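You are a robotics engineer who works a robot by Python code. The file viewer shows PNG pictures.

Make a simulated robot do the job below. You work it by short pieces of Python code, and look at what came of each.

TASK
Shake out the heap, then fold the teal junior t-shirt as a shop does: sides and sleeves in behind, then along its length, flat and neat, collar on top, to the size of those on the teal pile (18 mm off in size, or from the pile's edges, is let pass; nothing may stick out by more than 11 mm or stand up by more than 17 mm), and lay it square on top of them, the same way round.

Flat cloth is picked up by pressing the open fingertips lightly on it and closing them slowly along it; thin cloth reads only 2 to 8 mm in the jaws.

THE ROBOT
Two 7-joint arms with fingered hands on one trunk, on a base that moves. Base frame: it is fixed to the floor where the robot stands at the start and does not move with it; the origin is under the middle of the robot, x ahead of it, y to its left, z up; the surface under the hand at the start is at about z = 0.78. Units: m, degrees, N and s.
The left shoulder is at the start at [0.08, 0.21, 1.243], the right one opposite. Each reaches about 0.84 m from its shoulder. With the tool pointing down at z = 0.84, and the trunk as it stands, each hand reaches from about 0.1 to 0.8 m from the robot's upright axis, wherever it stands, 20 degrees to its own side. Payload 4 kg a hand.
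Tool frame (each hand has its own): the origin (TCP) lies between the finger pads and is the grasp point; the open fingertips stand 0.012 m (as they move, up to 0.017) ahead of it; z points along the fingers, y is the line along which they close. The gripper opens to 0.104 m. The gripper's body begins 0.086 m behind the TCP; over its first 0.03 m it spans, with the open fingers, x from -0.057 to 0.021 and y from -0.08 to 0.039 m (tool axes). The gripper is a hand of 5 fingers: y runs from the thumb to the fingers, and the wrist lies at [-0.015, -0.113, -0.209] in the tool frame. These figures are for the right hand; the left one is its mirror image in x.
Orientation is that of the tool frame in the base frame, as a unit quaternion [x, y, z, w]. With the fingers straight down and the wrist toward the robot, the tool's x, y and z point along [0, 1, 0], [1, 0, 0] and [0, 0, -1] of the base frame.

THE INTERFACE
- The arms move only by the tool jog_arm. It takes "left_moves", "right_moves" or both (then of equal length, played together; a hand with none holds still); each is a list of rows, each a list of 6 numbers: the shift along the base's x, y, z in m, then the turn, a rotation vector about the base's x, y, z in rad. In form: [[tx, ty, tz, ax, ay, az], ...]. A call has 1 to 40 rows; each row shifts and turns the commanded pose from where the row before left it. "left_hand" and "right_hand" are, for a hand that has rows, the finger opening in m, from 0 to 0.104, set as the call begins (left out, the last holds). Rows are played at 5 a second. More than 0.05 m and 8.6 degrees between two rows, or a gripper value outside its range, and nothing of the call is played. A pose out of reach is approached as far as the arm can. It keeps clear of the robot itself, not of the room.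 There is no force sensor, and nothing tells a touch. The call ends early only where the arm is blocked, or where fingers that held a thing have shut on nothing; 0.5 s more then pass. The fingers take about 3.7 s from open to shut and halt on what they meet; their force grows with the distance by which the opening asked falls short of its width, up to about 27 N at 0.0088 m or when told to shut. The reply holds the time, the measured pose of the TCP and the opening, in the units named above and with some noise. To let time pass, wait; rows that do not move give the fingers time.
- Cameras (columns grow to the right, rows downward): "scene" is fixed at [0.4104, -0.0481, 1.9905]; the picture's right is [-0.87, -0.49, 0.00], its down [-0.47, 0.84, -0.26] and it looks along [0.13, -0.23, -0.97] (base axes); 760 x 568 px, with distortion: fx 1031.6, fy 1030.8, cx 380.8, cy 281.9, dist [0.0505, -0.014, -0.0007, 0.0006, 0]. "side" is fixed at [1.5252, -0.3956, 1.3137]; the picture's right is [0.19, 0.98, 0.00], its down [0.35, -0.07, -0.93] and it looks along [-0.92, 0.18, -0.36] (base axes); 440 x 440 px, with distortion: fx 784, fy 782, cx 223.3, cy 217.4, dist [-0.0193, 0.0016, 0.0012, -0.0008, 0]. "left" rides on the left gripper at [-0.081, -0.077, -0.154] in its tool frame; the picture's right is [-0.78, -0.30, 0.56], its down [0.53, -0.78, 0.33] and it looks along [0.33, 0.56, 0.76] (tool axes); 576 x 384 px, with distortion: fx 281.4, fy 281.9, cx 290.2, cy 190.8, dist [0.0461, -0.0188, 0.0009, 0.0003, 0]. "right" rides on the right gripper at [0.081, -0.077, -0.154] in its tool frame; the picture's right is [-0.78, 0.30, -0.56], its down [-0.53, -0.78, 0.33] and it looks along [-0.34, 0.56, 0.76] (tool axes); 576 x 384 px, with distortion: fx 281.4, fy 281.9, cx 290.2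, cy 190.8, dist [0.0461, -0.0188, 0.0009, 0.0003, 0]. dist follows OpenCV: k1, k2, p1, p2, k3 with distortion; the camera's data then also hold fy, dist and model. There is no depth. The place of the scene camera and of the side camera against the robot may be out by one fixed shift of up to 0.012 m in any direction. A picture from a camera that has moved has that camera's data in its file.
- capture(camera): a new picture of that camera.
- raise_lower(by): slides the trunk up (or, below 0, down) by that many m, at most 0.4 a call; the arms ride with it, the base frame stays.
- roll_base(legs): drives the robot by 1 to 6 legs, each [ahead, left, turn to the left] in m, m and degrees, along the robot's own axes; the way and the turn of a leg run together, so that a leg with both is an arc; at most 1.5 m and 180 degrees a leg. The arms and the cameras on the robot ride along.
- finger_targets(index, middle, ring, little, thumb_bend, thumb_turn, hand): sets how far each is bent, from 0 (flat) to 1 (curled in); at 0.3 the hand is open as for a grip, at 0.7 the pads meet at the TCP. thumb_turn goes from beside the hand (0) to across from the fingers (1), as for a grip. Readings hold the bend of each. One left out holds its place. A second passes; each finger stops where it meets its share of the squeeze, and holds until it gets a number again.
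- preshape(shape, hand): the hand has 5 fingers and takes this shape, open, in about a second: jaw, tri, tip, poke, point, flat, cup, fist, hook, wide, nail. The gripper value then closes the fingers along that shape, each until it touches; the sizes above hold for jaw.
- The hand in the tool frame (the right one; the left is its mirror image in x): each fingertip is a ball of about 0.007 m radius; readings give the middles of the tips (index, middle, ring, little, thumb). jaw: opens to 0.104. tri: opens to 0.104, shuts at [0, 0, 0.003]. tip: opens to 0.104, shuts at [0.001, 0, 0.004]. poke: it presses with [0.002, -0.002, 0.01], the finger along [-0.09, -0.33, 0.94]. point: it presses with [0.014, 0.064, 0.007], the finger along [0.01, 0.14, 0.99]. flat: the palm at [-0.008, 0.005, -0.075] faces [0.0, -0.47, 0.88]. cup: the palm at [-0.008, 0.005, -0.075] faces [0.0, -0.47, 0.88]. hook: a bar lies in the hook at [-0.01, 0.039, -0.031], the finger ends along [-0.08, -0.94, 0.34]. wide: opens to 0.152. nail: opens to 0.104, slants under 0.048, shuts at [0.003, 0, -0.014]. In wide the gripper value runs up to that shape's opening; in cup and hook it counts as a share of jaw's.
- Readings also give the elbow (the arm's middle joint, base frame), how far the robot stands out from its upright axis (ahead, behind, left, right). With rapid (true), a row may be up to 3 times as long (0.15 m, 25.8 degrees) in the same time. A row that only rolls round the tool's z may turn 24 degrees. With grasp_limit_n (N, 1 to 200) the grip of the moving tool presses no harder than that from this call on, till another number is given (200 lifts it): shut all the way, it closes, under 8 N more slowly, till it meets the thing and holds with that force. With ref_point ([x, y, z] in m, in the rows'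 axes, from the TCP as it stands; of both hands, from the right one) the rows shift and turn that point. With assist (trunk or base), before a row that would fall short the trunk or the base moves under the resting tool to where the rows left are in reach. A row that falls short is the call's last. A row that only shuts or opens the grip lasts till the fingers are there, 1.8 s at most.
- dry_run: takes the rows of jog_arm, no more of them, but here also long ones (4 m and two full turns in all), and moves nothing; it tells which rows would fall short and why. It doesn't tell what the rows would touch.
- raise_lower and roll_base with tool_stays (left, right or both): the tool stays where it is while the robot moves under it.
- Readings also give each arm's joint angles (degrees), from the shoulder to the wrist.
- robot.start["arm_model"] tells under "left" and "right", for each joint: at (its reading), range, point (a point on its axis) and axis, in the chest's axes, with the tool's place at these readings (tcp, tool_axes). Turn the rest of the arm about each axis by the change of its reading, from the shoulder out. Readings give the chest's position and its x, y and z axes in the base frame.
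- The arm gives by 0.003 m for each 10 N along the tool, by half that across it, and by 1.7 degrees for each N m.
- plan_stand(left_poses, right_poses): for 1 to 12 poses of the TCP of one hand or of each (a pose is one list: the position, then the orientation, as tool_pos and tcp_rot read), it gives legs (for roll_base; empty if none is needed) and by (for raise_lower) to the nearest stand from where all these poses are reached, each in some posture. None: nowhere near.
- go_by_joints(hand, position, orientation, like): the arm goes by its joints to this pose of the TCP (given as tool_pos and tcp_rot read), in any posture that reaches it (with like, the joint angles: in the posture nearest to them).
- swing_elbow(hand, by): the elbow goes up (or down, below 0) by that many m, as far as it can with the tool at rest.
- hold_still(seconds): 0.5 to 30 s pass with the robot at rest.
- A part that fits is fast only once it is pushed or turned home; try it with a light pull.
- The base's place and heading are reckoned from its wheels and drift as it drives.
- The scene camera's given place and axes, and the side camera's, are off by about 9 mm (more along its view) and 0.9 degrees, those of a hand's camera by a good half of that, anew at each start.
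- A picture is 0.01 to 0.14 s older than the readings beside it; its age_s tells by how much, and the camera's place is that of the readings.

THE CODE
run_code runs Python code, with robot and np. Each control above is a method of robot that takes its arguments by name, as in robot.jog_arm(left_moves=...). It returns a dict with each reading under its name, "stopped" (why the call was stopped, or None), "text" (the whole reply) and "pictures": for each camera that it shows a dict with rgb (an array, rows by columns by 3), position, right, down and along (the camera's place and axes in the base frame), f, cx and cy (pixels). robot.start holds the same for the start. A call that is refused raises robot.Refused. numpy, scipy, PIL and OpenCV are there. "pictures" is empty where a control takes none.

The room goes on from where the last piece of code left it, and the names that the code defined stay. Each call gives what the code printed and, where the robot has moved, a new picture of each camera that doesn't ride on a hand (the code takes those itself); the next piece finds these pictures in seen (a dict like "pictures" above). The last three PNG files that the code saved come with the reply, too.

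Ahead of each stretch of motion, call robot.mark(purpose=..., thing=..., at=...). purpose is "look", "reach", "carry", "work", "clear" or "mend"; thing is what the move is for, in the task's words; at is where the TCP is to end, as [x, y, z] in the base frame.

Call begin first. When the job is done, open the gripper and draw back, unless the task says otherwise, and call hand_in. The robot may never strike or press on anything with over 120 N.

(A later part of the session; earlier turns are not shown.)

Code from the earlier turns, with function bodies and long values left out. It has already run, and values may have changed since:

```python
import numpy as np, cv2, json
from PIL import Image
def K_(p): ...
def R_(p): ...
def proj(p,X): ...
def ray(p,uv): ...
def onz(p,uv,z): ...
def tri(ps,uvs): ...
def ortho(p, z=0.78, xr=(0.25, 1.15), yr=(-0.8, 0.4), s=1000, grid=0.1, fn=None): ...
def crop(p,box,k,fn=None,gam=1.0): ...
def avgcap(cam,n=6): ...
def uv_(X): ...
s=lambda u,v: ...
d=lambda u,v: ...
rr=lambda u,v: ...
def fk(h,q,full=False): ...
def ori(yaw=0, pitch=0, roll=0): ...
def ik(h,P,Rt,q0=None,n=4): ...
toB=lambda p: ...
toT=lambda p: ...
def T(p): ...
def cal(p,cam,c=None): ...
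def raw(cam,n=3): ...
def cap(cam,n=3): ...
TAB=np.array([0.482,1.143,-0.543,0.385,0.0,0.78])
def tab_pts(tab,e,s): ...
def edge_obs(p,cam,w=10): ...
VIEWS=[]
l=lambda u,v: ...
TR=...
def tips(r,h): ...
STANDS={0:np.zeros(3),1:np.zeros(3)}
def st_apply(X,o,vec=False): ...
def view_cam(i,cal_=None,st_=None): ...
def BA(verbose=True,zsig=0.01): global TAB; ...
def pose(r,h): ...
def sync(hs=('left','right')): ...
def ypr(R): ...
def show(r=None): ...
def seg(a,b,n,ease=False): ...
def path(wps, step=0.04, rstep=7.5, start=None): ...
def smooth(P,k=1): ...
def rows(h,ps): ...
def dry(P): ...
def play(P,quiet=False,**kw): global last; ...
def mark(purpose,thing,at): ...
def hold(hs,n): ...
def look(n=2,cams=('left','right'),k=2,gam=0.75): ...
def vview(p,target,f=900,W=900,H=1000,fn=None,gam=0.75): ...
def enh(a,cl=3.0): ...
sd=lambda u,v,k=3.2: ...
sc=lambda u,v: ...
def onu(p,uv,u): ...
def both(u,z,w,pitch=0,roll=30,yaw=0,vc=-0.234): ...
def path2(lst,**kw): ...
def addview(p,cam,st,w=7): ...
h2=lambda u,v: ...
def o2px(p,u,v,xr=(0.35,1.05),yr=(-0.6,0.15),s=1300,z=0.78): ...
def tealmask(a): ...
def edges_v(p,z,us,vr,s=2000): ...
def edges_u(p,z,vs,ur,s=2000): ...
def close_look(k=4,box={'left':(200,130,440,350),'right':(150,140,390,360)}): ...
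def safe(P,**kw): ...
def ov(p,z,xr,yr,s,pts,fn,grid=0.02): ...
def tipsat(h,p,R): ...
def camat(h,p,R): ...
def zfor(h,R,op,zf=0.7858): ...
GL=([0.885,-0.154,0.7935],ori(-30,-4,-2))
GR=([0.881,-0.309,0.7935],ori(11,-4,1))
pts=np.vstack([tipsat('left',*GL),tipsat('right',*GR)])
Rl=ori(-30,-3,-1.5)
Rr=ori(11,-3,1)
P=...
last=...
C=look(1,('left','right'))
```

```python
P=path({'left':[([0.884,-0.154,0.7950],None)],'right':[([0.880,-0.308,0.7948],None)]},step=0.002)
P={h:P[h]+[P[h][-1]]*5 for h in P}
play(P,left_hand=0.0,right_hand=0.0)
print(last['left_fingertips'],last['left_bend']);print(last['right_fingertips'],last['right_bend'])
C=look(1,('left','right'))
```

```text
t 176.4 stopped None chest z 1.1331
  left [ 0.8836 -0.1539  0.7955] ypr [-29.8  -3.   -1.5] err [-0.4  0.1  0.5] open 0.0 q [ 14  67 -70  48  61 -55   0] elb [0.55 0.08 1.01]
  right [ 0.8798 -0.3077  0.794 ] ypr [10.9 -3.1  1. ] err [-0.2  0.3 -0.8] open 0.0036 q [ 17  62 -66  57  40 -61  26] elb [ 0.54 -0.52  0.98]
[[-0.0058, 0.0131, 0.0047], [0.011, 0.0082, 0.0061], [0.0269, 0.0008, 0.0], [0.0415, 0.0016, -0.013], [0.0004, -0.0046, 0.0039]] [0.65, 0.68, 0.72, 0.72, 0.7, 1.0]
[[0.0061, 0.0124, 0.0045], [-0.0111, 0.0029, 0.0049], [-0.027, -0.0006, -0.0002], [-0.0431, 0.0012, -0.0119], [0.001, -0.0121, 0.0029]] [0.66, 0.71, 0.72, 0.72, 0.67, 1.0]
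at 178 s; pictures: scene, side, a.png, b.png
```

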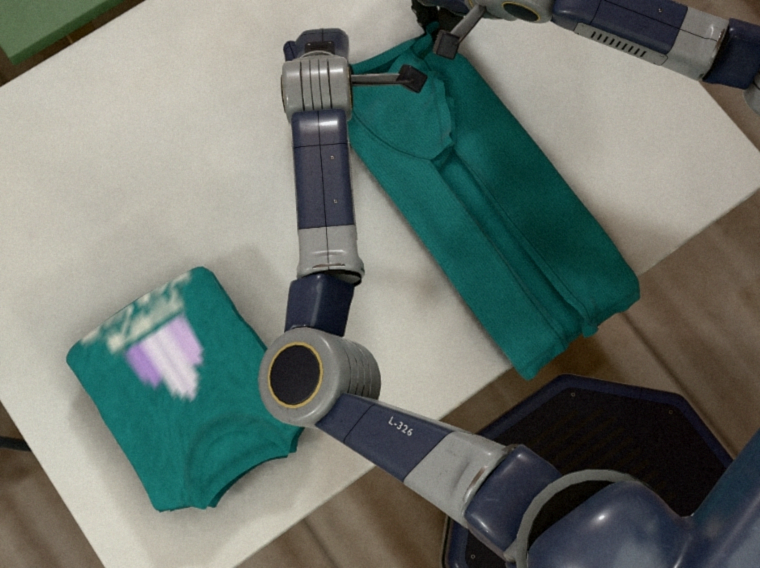

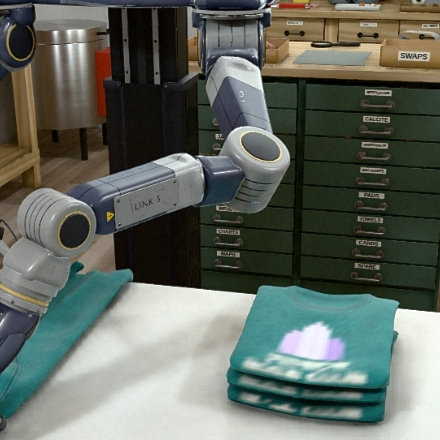

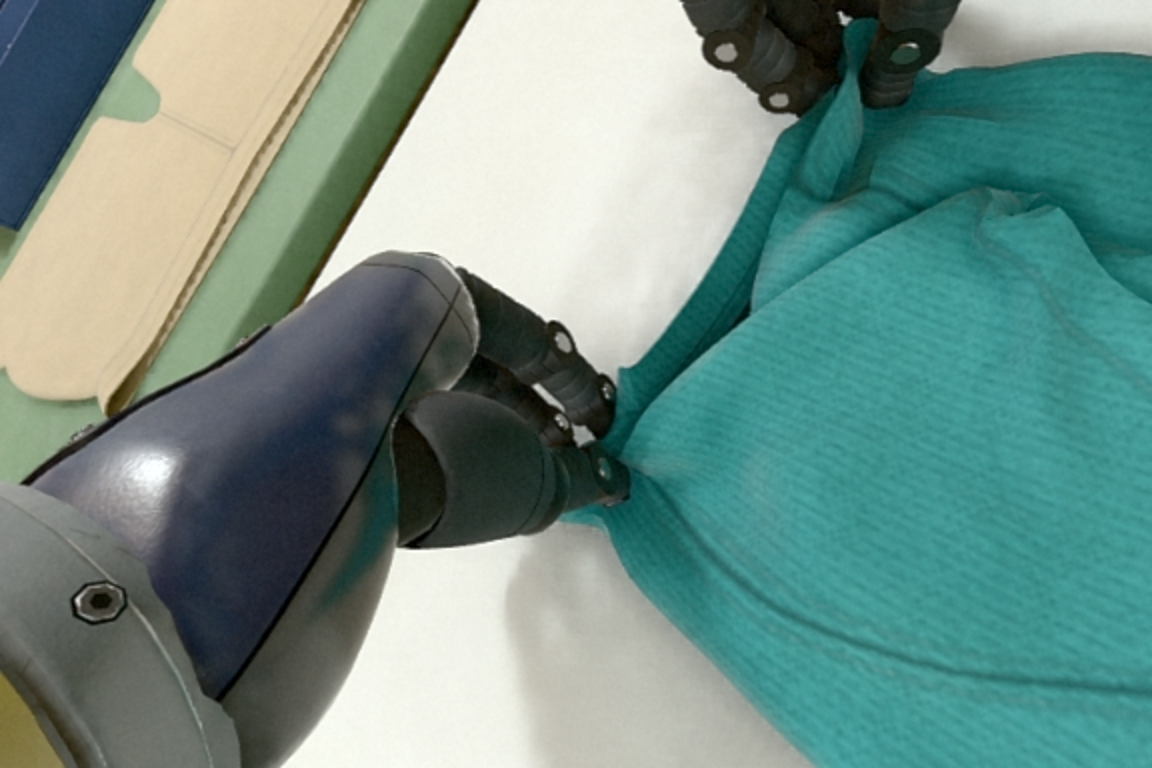

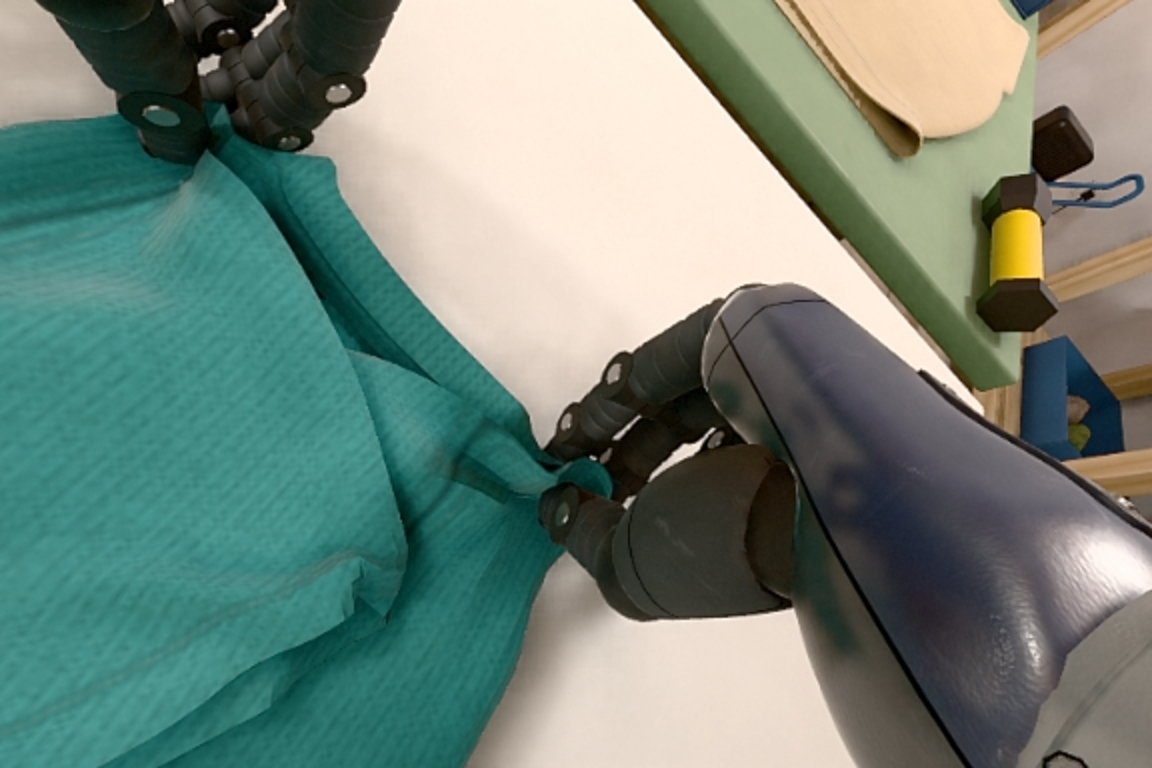

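```python
mark('work','fold the teal t-shirt along its length',[0.488,-0.308,0.812])
P=smooth(path({'left':[([0.880,-0.154,0.815],ori(-28,-2,-3)),([0.858,-0.153,0.86],ori(-24,3,-6)),([0.80,-0.153,0.90],ori(-20,12,-8))],
 'right':[([0.877,-0.308,0.815],ori(13,-2,3)),([0.856,-0.308,0.86],ori(17,3,6)),([0.798,-0.308,0.90],ori(20,12,8))]},step=[0.007,0.012,0.015],rstep=4))
print([round(float(np.linalg.norm(camat('left',*a)-camat('right',*b))),3) for a,b in zip(P['left'],P['right'])])
safe(P)
C=look(1,('left','right'))
```

```text
[0.063, 0.066, 0.069, 0.074, 0.079, 0.083, 0.088, 0.093, 0.097, 0.101, 0.105, 0.109, 0.113]
t 181.6 stopped None chest z 1.1317
  left [ 0.7998 -0.1532  0.8993] ypr [-20.   11.6  -7.9] err [-0.2 -0.2 -0.7] open 0.0 q [ 36  60 -71  93  42 -62  32] elb [0.49 0.16 0.98]
  right [ 0.7974 -0.3078  0.8988] ypr [19.7 11.8  8.1] err [-0.6  0.2 -1.2] open 0.0 q [ 38  54 -65  95  40 -66  26] elb [ 0.47 -0.59  0.95]
at 182 s; pictures: scene, side, a.png, b.png
```

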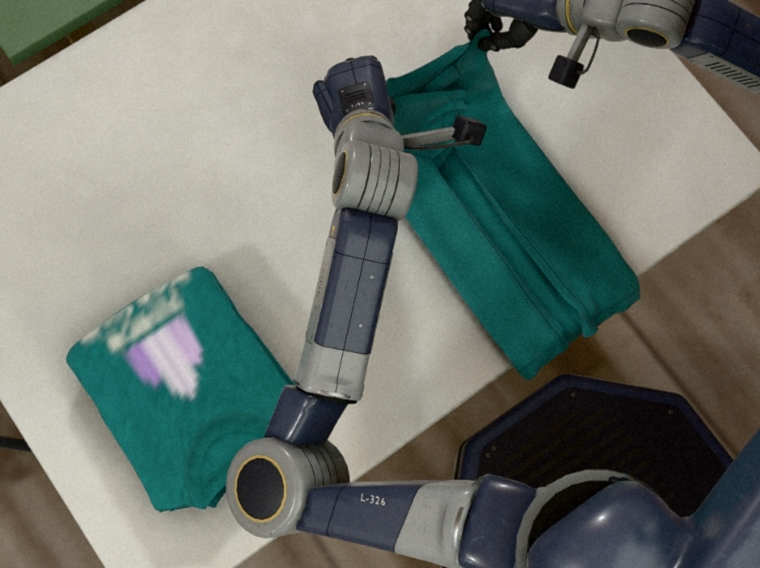

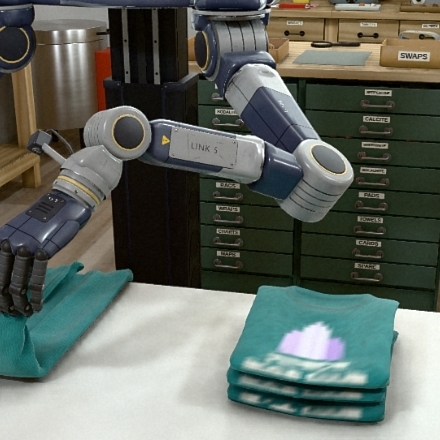

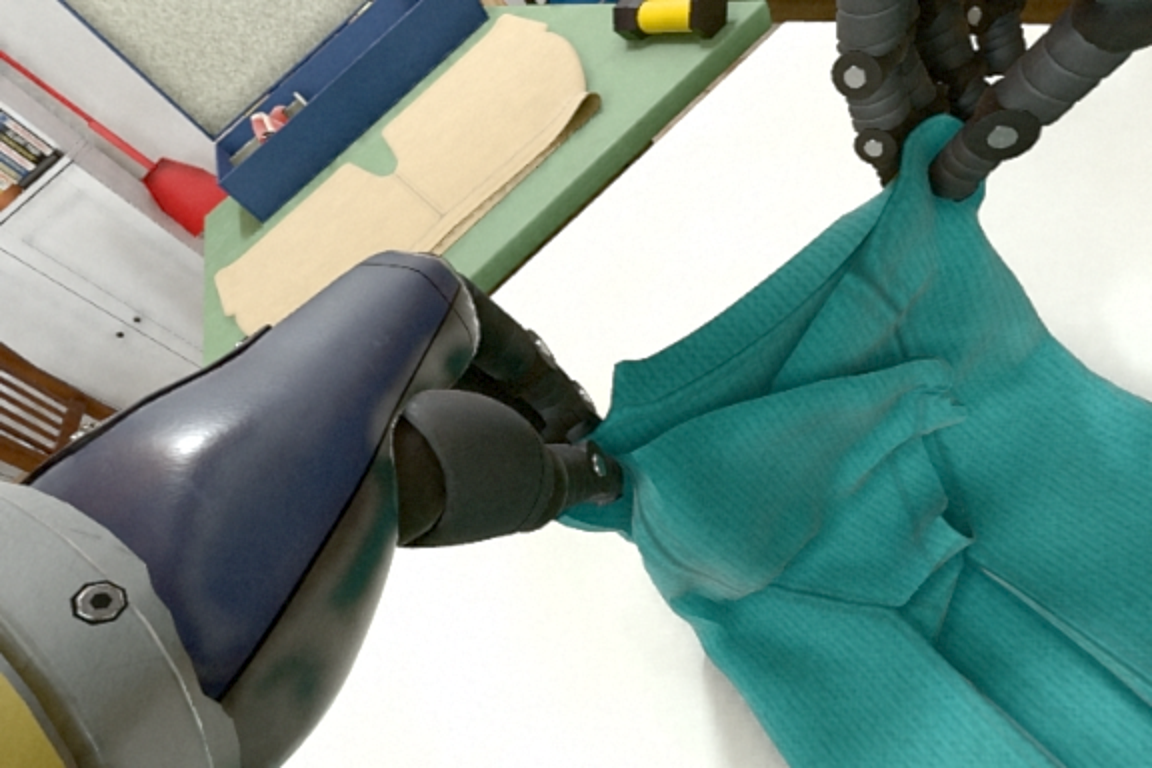

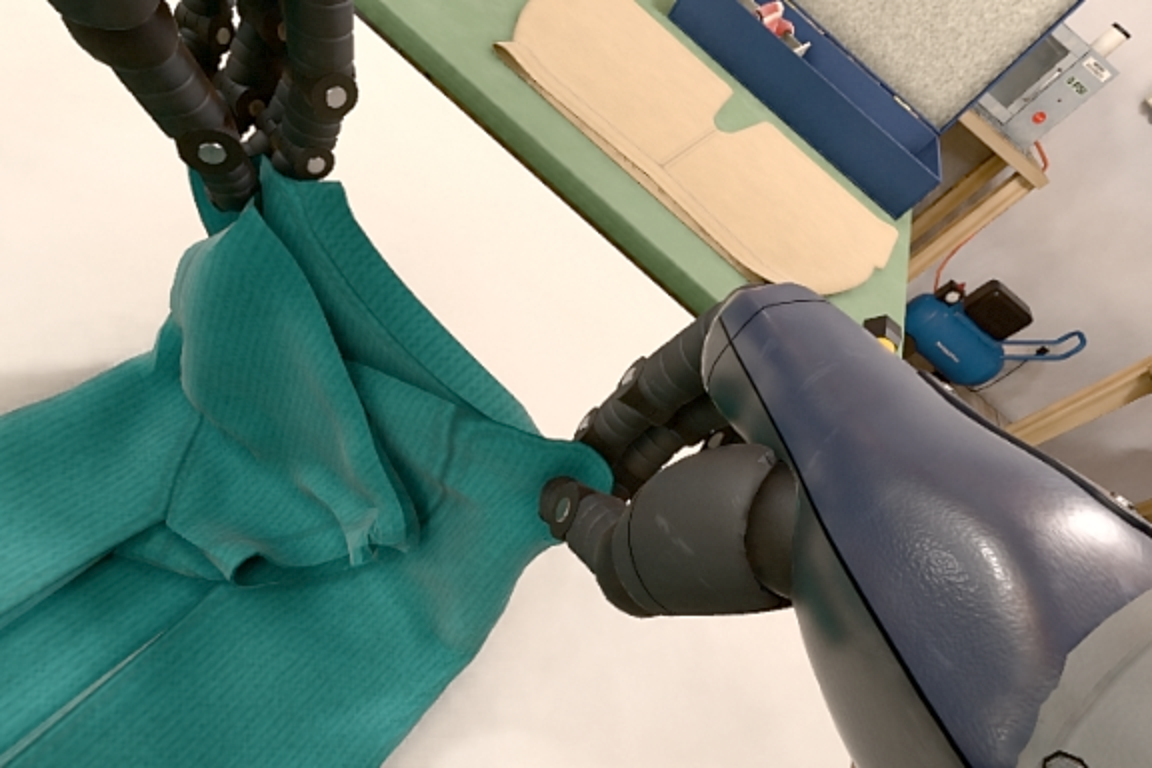

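```python
last=robot.roll_base(legs=[[-0.22,0.0,0.0]]);sync();show();print(toT(list(last['robot x, y, heading'][:2])+[0]),last['robot x, y, heading'])
C=look(2,('left','right'))
Sp=cap('scene',2);ortho(Sp,z=0.785,xr=(0.35,1.05),yr=(-0.6,0.15),s=1300,grid=0.05,fn='c.png');
```

```text
t 183.9 stopped None chest z 1.1317
  left [ 0.5784 -0.1548  0.8996] ypr [-19.9  11.5  -7.9] err [0. 0. 0.] open 0.0 q [ 36  60 -71  93  43 -62  32] elb [0.27 0.15 0.98]
  right [ 0.5762 -0.3106  0.8989] ypr [19.7 11.8  8.1] err [0. 0. 0.] open 0.0 q [ 38  54 -65  96  40 -66  26] elb [ 0.25 -0.59  0.95]
[-0.00937081 -0.2283554   0.        ] [-0.105, -0.203, -24.3]
at 184 s; pictures: scene, side, a.png, b.png, c.png
```

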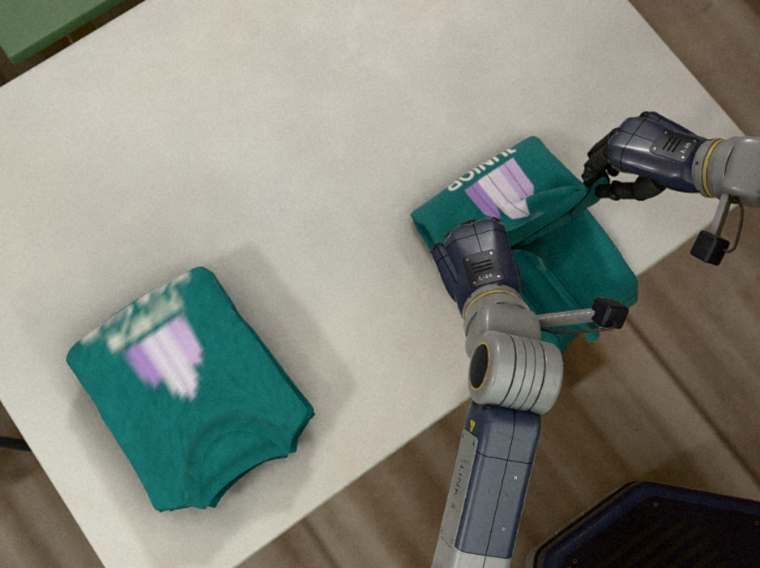

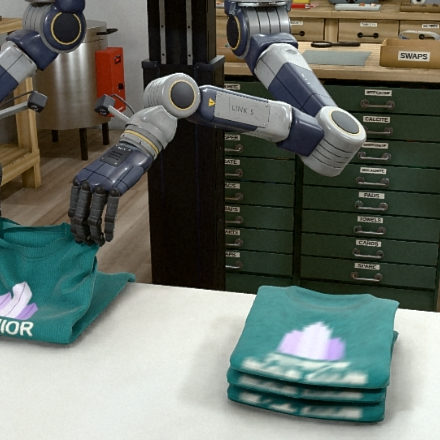

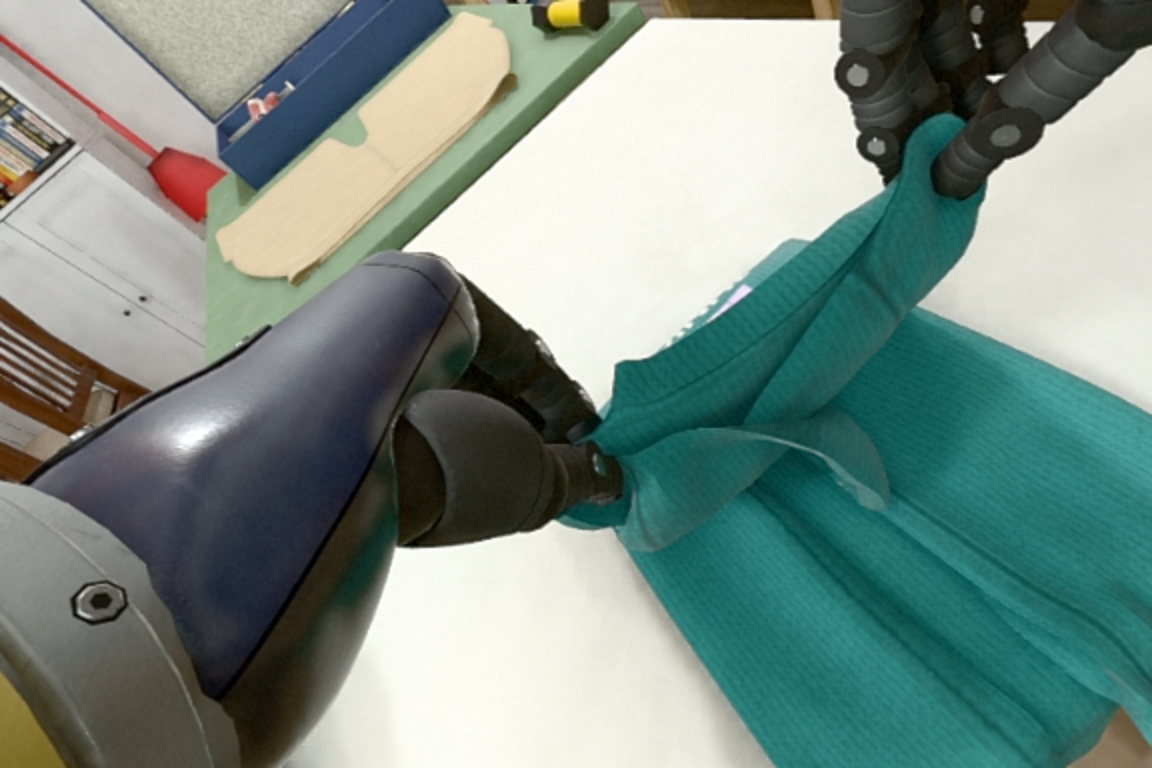

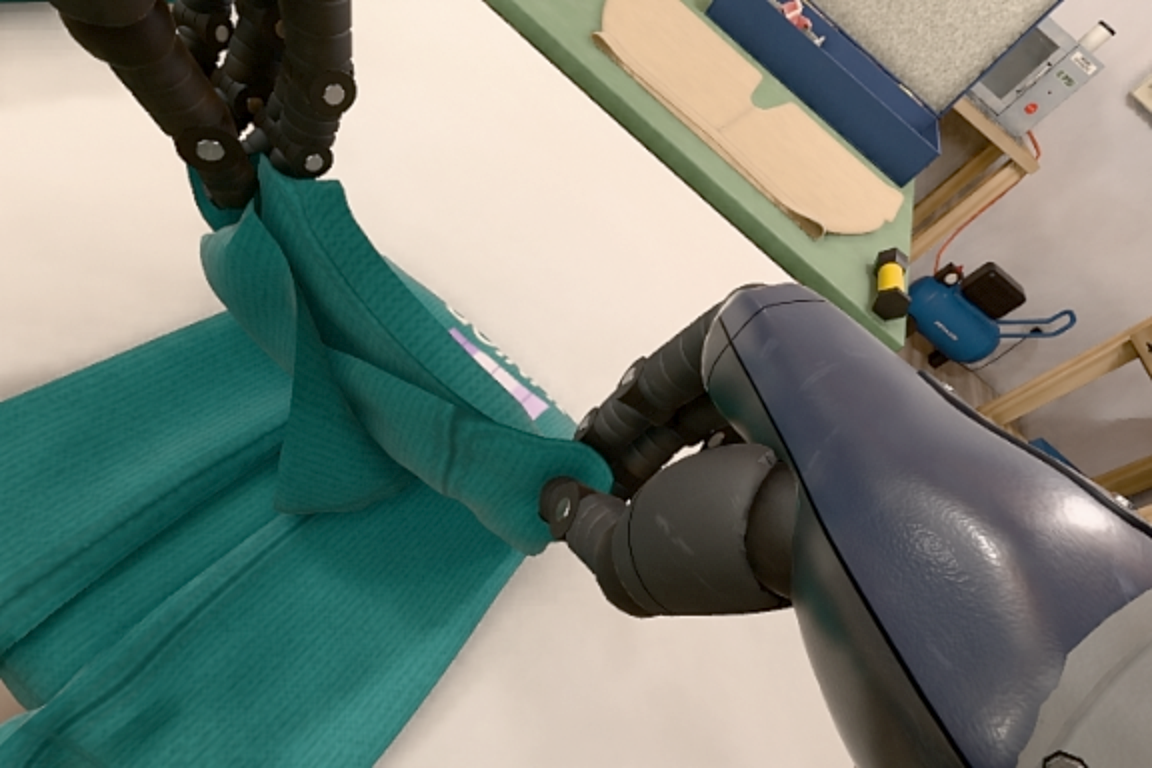

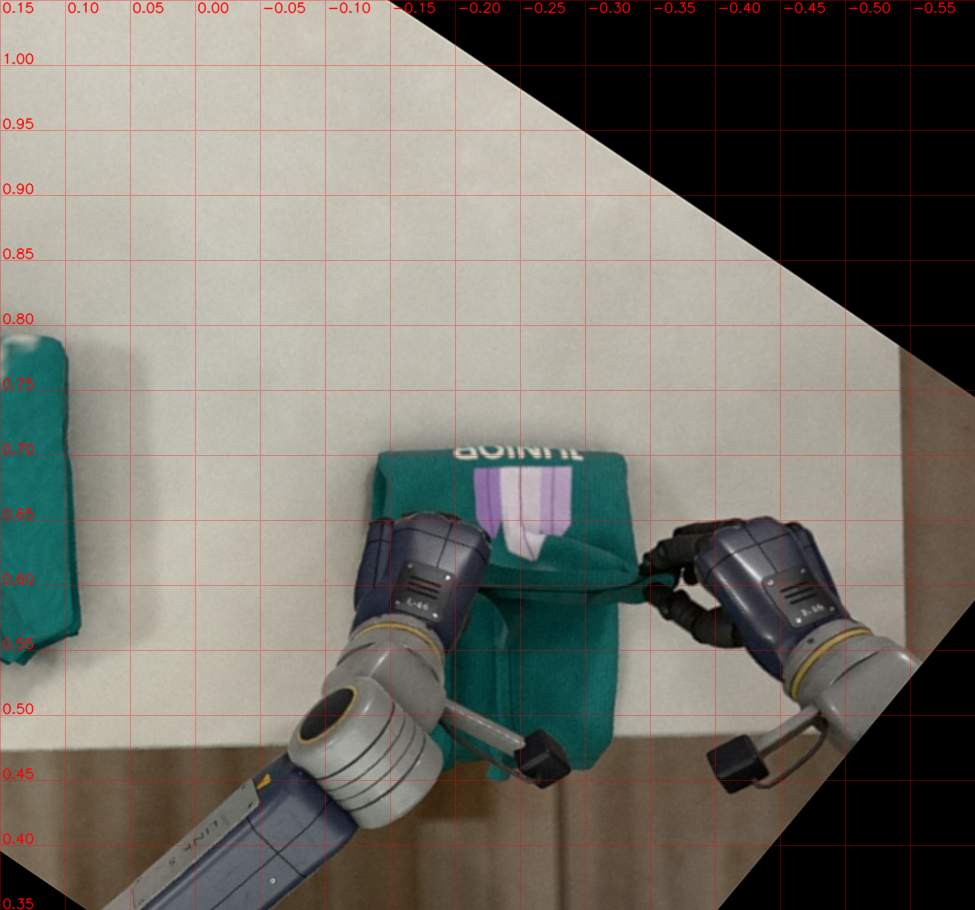

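```python
def both2(u,z,pitch,yaw=20,roll=8,vl=-0.153,vr=-0.309,du=0.002):
    return ([u+du/2,vl,z],ori(-yaw,pitch,-roll)),([u-du/2,vr,z],ori(yaw,pitch,roll))
P=smooth(path2([both2(0.535,0.87,28),both2(0.503,0.826,45,20,5)],step=0.012,rstep=3.5))
safe(P)
C=look(2,('left','right'))
STANDS[3]=np.zeros(3);CUR=3
iL=addview(C['left'],'left',3);iR=addview(C['right'],'right',3)
Sp=cap('scene',2);ortho(Sp,z=0.795,xr=(0.38,0.80),yr=(-0.48,0.02),s=2200,grid=0.05,fn='c.png');
```

```text
t 186.9 stopped None chest z 1.1317
  left [ 0.5045 -0.1531  0.8263] ypr [-20.  45.  -5.] err [ 0.5 -0.1  0.3] open 0.0 q [  99   19 -125  105  -15  -14   36] elb [0.04 0.09 0.85]
  right [ 0.502  -0.3091  0.8258] ypr [20.  44.7  4.8] err [-0.  -0.1 -0.2] open 0.0 q [ 107   20 -129  107   -6  -13   27] elb [ 0.03 -0.54  0.85]
10 left [ 2 24 26  0]
11 right [ 2 38  0  0]
at 188 s; pictures: scene, side, a.png, b.png, c.png
```

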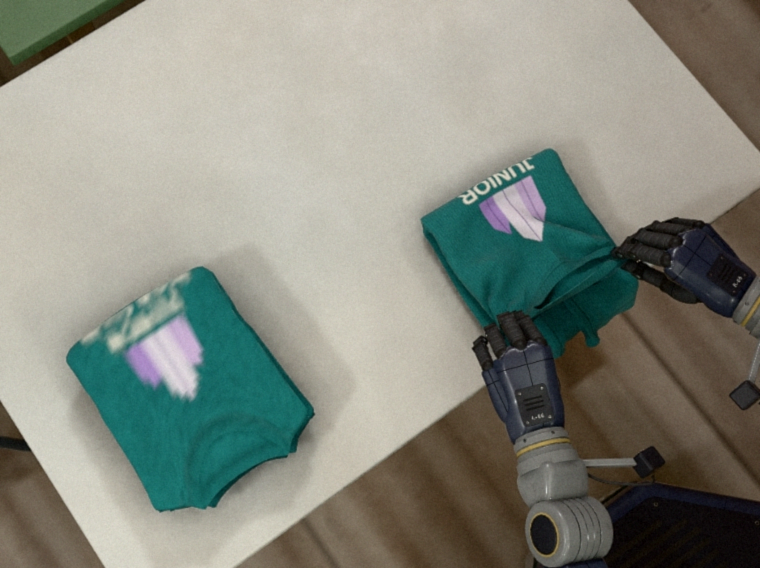

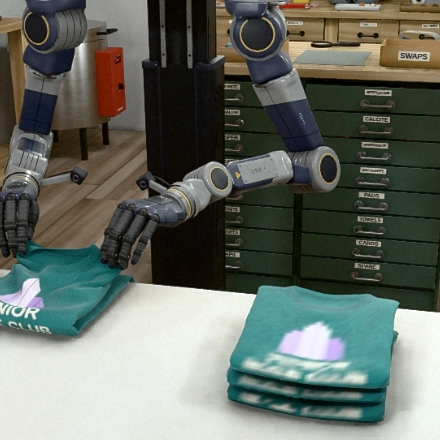

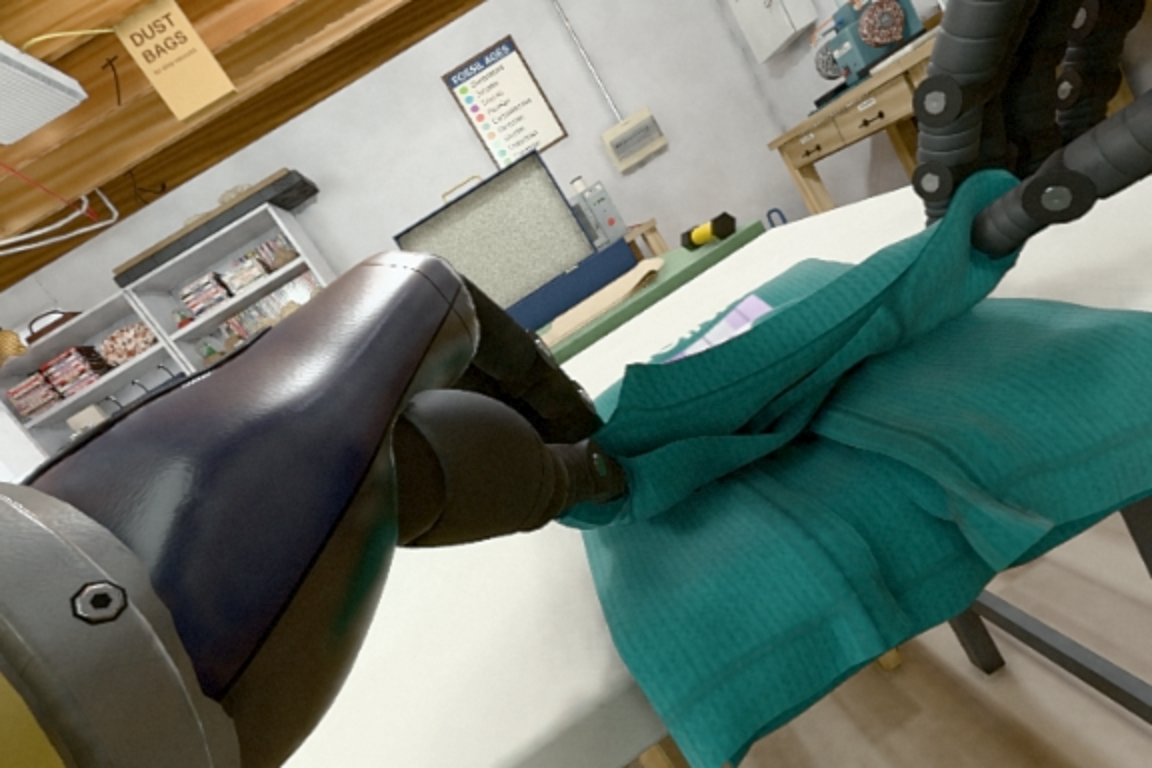

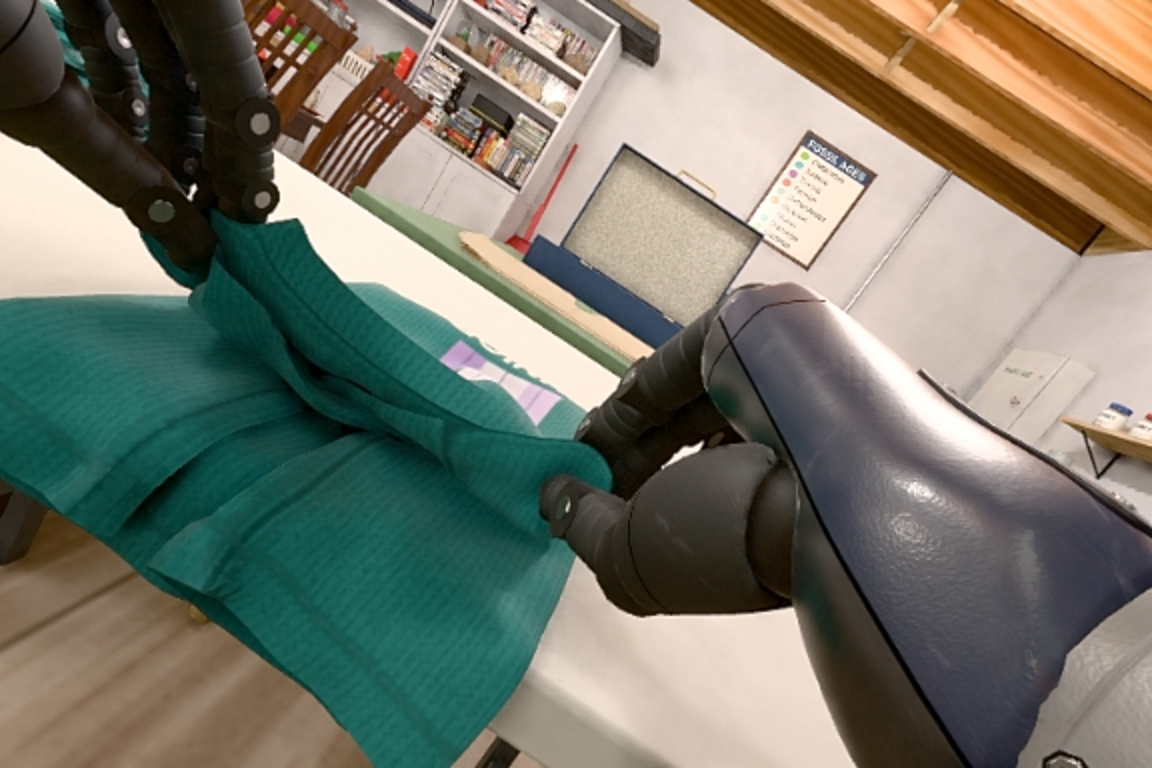

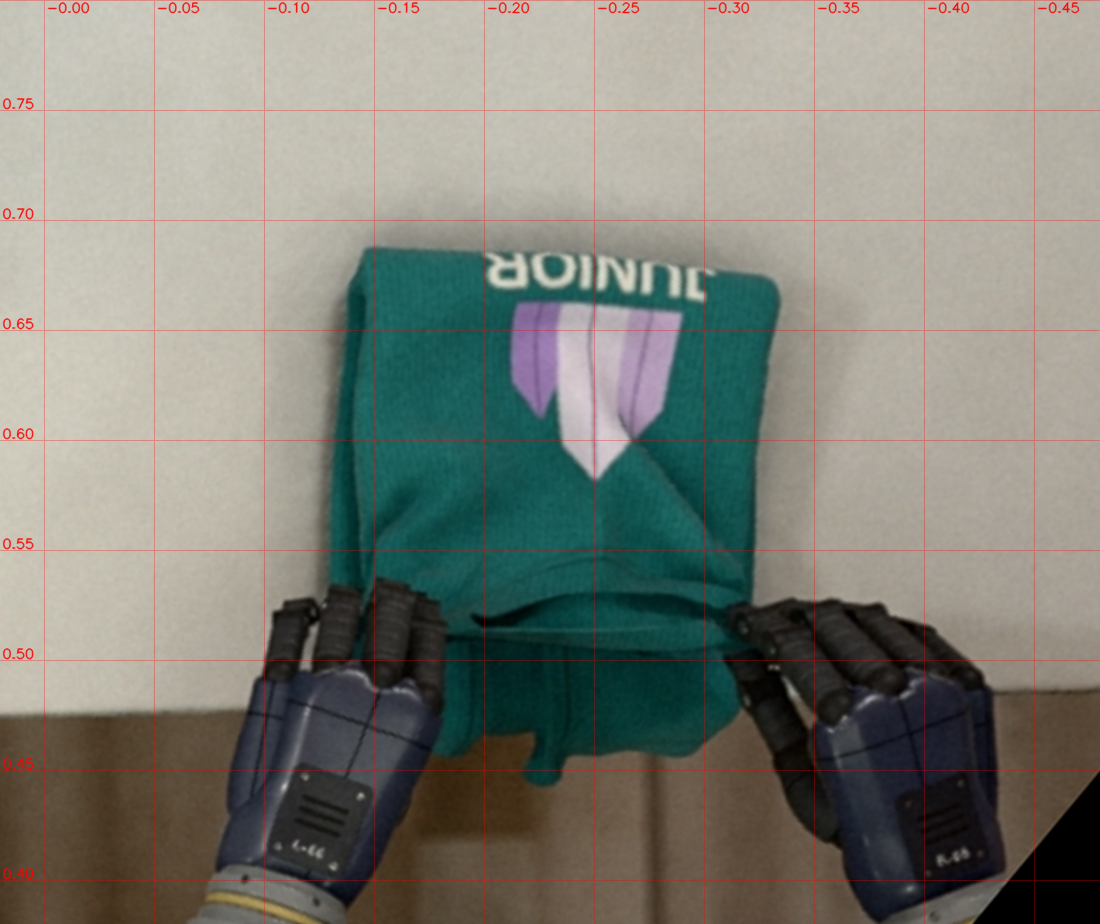

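```python
for v_ in VIEWS[-2:]: v_[3]=[(e,u) for e,u in v_[3] if e!=0]
Dp=cap('side',3);iD=addview(Dp,'side',-1);iS=addview(Sp,'scene',-1)
TR.append([(iL,h2(627,364)),(iR,h2(299,219))])
a=crop(Dp,(0,170,160,350),5,gam=0.6).copy()
for h in ('left','right'):
    for uv in proj(Dp,tips(last,h)): cv2.circle(a,tuple(int(x) for x in (uv+.5-[0,170])*5),3,(255,0,0),-1)
b=crop(Sp,(440,200,720,380),5,gam=0.6).copy()
for h in ('left','right'):
    for uv in proj(Sp,tips(last,h)): cv2.circle(b,tuple(int(x) for x in (uv+.5-[440,200])*5),3,(255,0,0),-1)
Image.fromarray(a).save('a.png');Image.fromarray(b).save('b.png')
print(onz(C['left'],[h2(635,678),h2(560,730),h2(780,224)],0.7788).round(4),onz(C['right'],[h2(520,670),h2(600,730)],0.7788).round(4))
print([tab_pts(TAB,0,np.array([s_]))[0].round(4) for s_ in (0.2,0.25,0.47,0.5)])
```

```text
12 side [0 0 0 0]
13 scene [0 0 0 0]
[[ 0.4777 -0.131   0.7788]
 [ 0.4773 -0.1047  0.7788]
 [ 1.1363 -0.5475  0.7788]] [[ 0.484  -0.3224  0.7788]
 [ 0.4823 -0.3521  0.7788]]
[array([ 0.4848, -0.3659,  0.7788]), array([ 0.4838, -0.3196,  0.7788]), array([ 0.4794, -0.1158,  0.7788]), array([ 0.4788, -0.088 ,  0.7788])]
at 188 s; pictures: a.png, b.png
```

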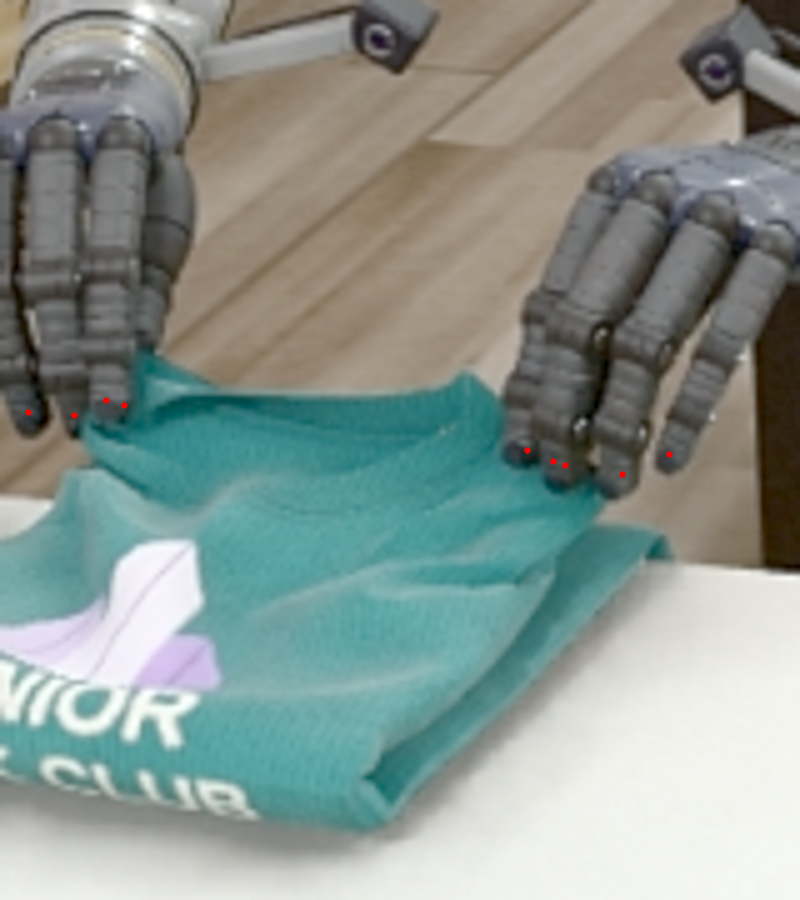

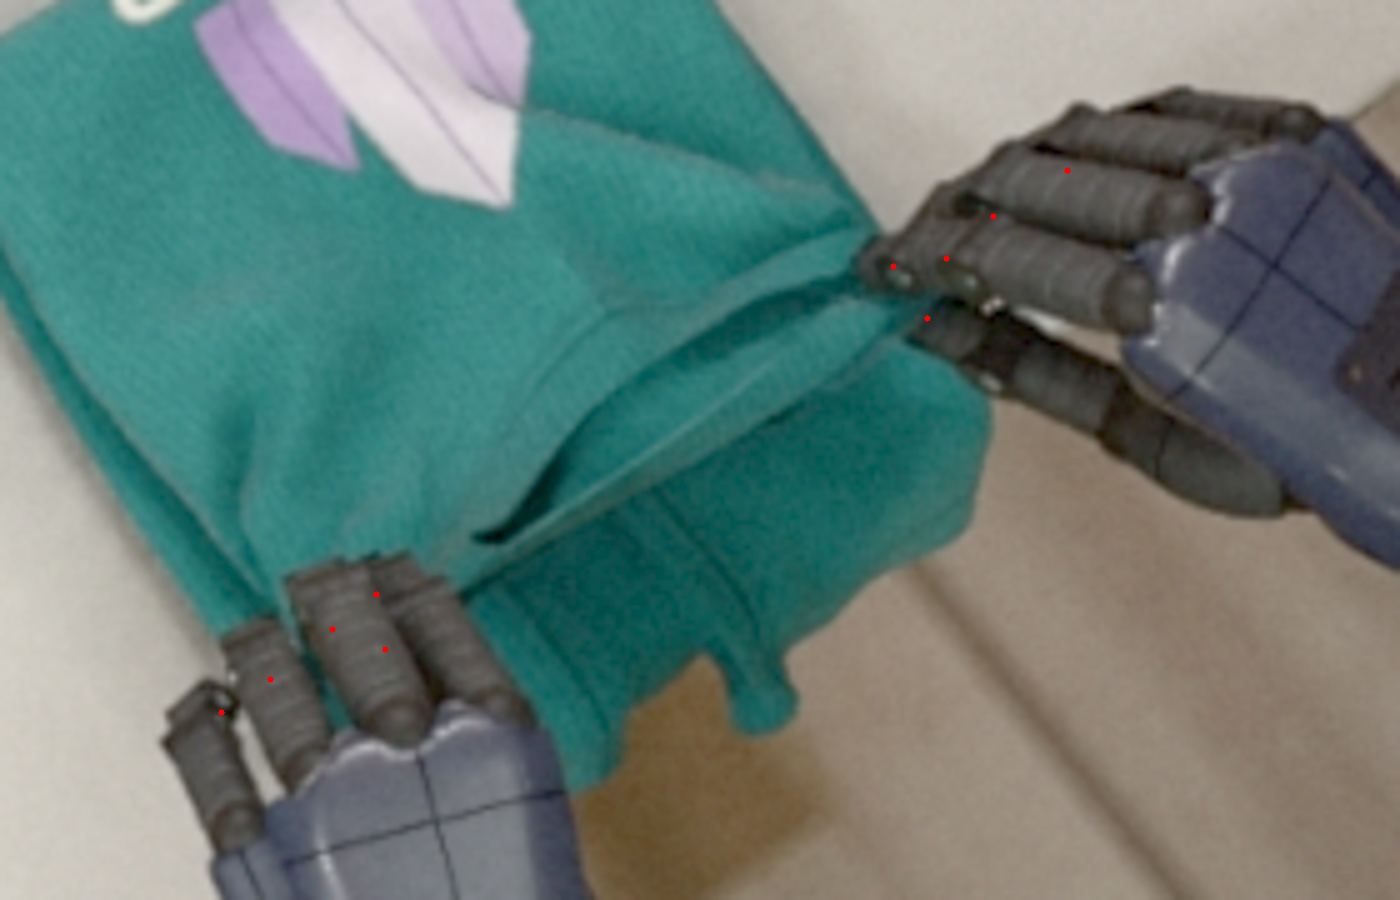

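```python
print(tri([C['left'],C['right']],[h2(1000,568),h2(150,567)]))
P=path({'left':[([0.480,-0.150,0.813],ori(-20,50,-4))],'right':[([0.490,-0.310,0.812],ori(20,50,4))]},step=0.006,rstep=3)
safe(P)
C=look(2,('left','right'))
Sp=cap('scene',2);ortho(Sp,z=0.795,xr=(0.38,0.80),yr=(-0.48,0.02),s=2200,grid=0.05,fn='c.png');
```

```text
(array([ 0.44747359, -0.22592798,  0.77178672]), [0.0002931782707981552, 0.00029317827079813945])
t 189.2 stopped None chest z 1.1321
  left [ 0.4795 -0.15    0.8129] ypr [-20.   50.   -4.2] err [-0.5  0.  -0.1] open 0.0 q [ 106   25 -139  104  -82  -13  103] elb [0.02 0.11 0.87]
  right [ 0.4896 -0.3099  0.8119] ypr [20.  49.9  4.1] err [-0.4  0.1 -0.1] open 0.0 q [ 107   25 -136  103  -84  -11  106] elb [ 0.02 -0.57  0.87]
at 193 s; pictures: scene, side, a.png, b.png, c.png
```

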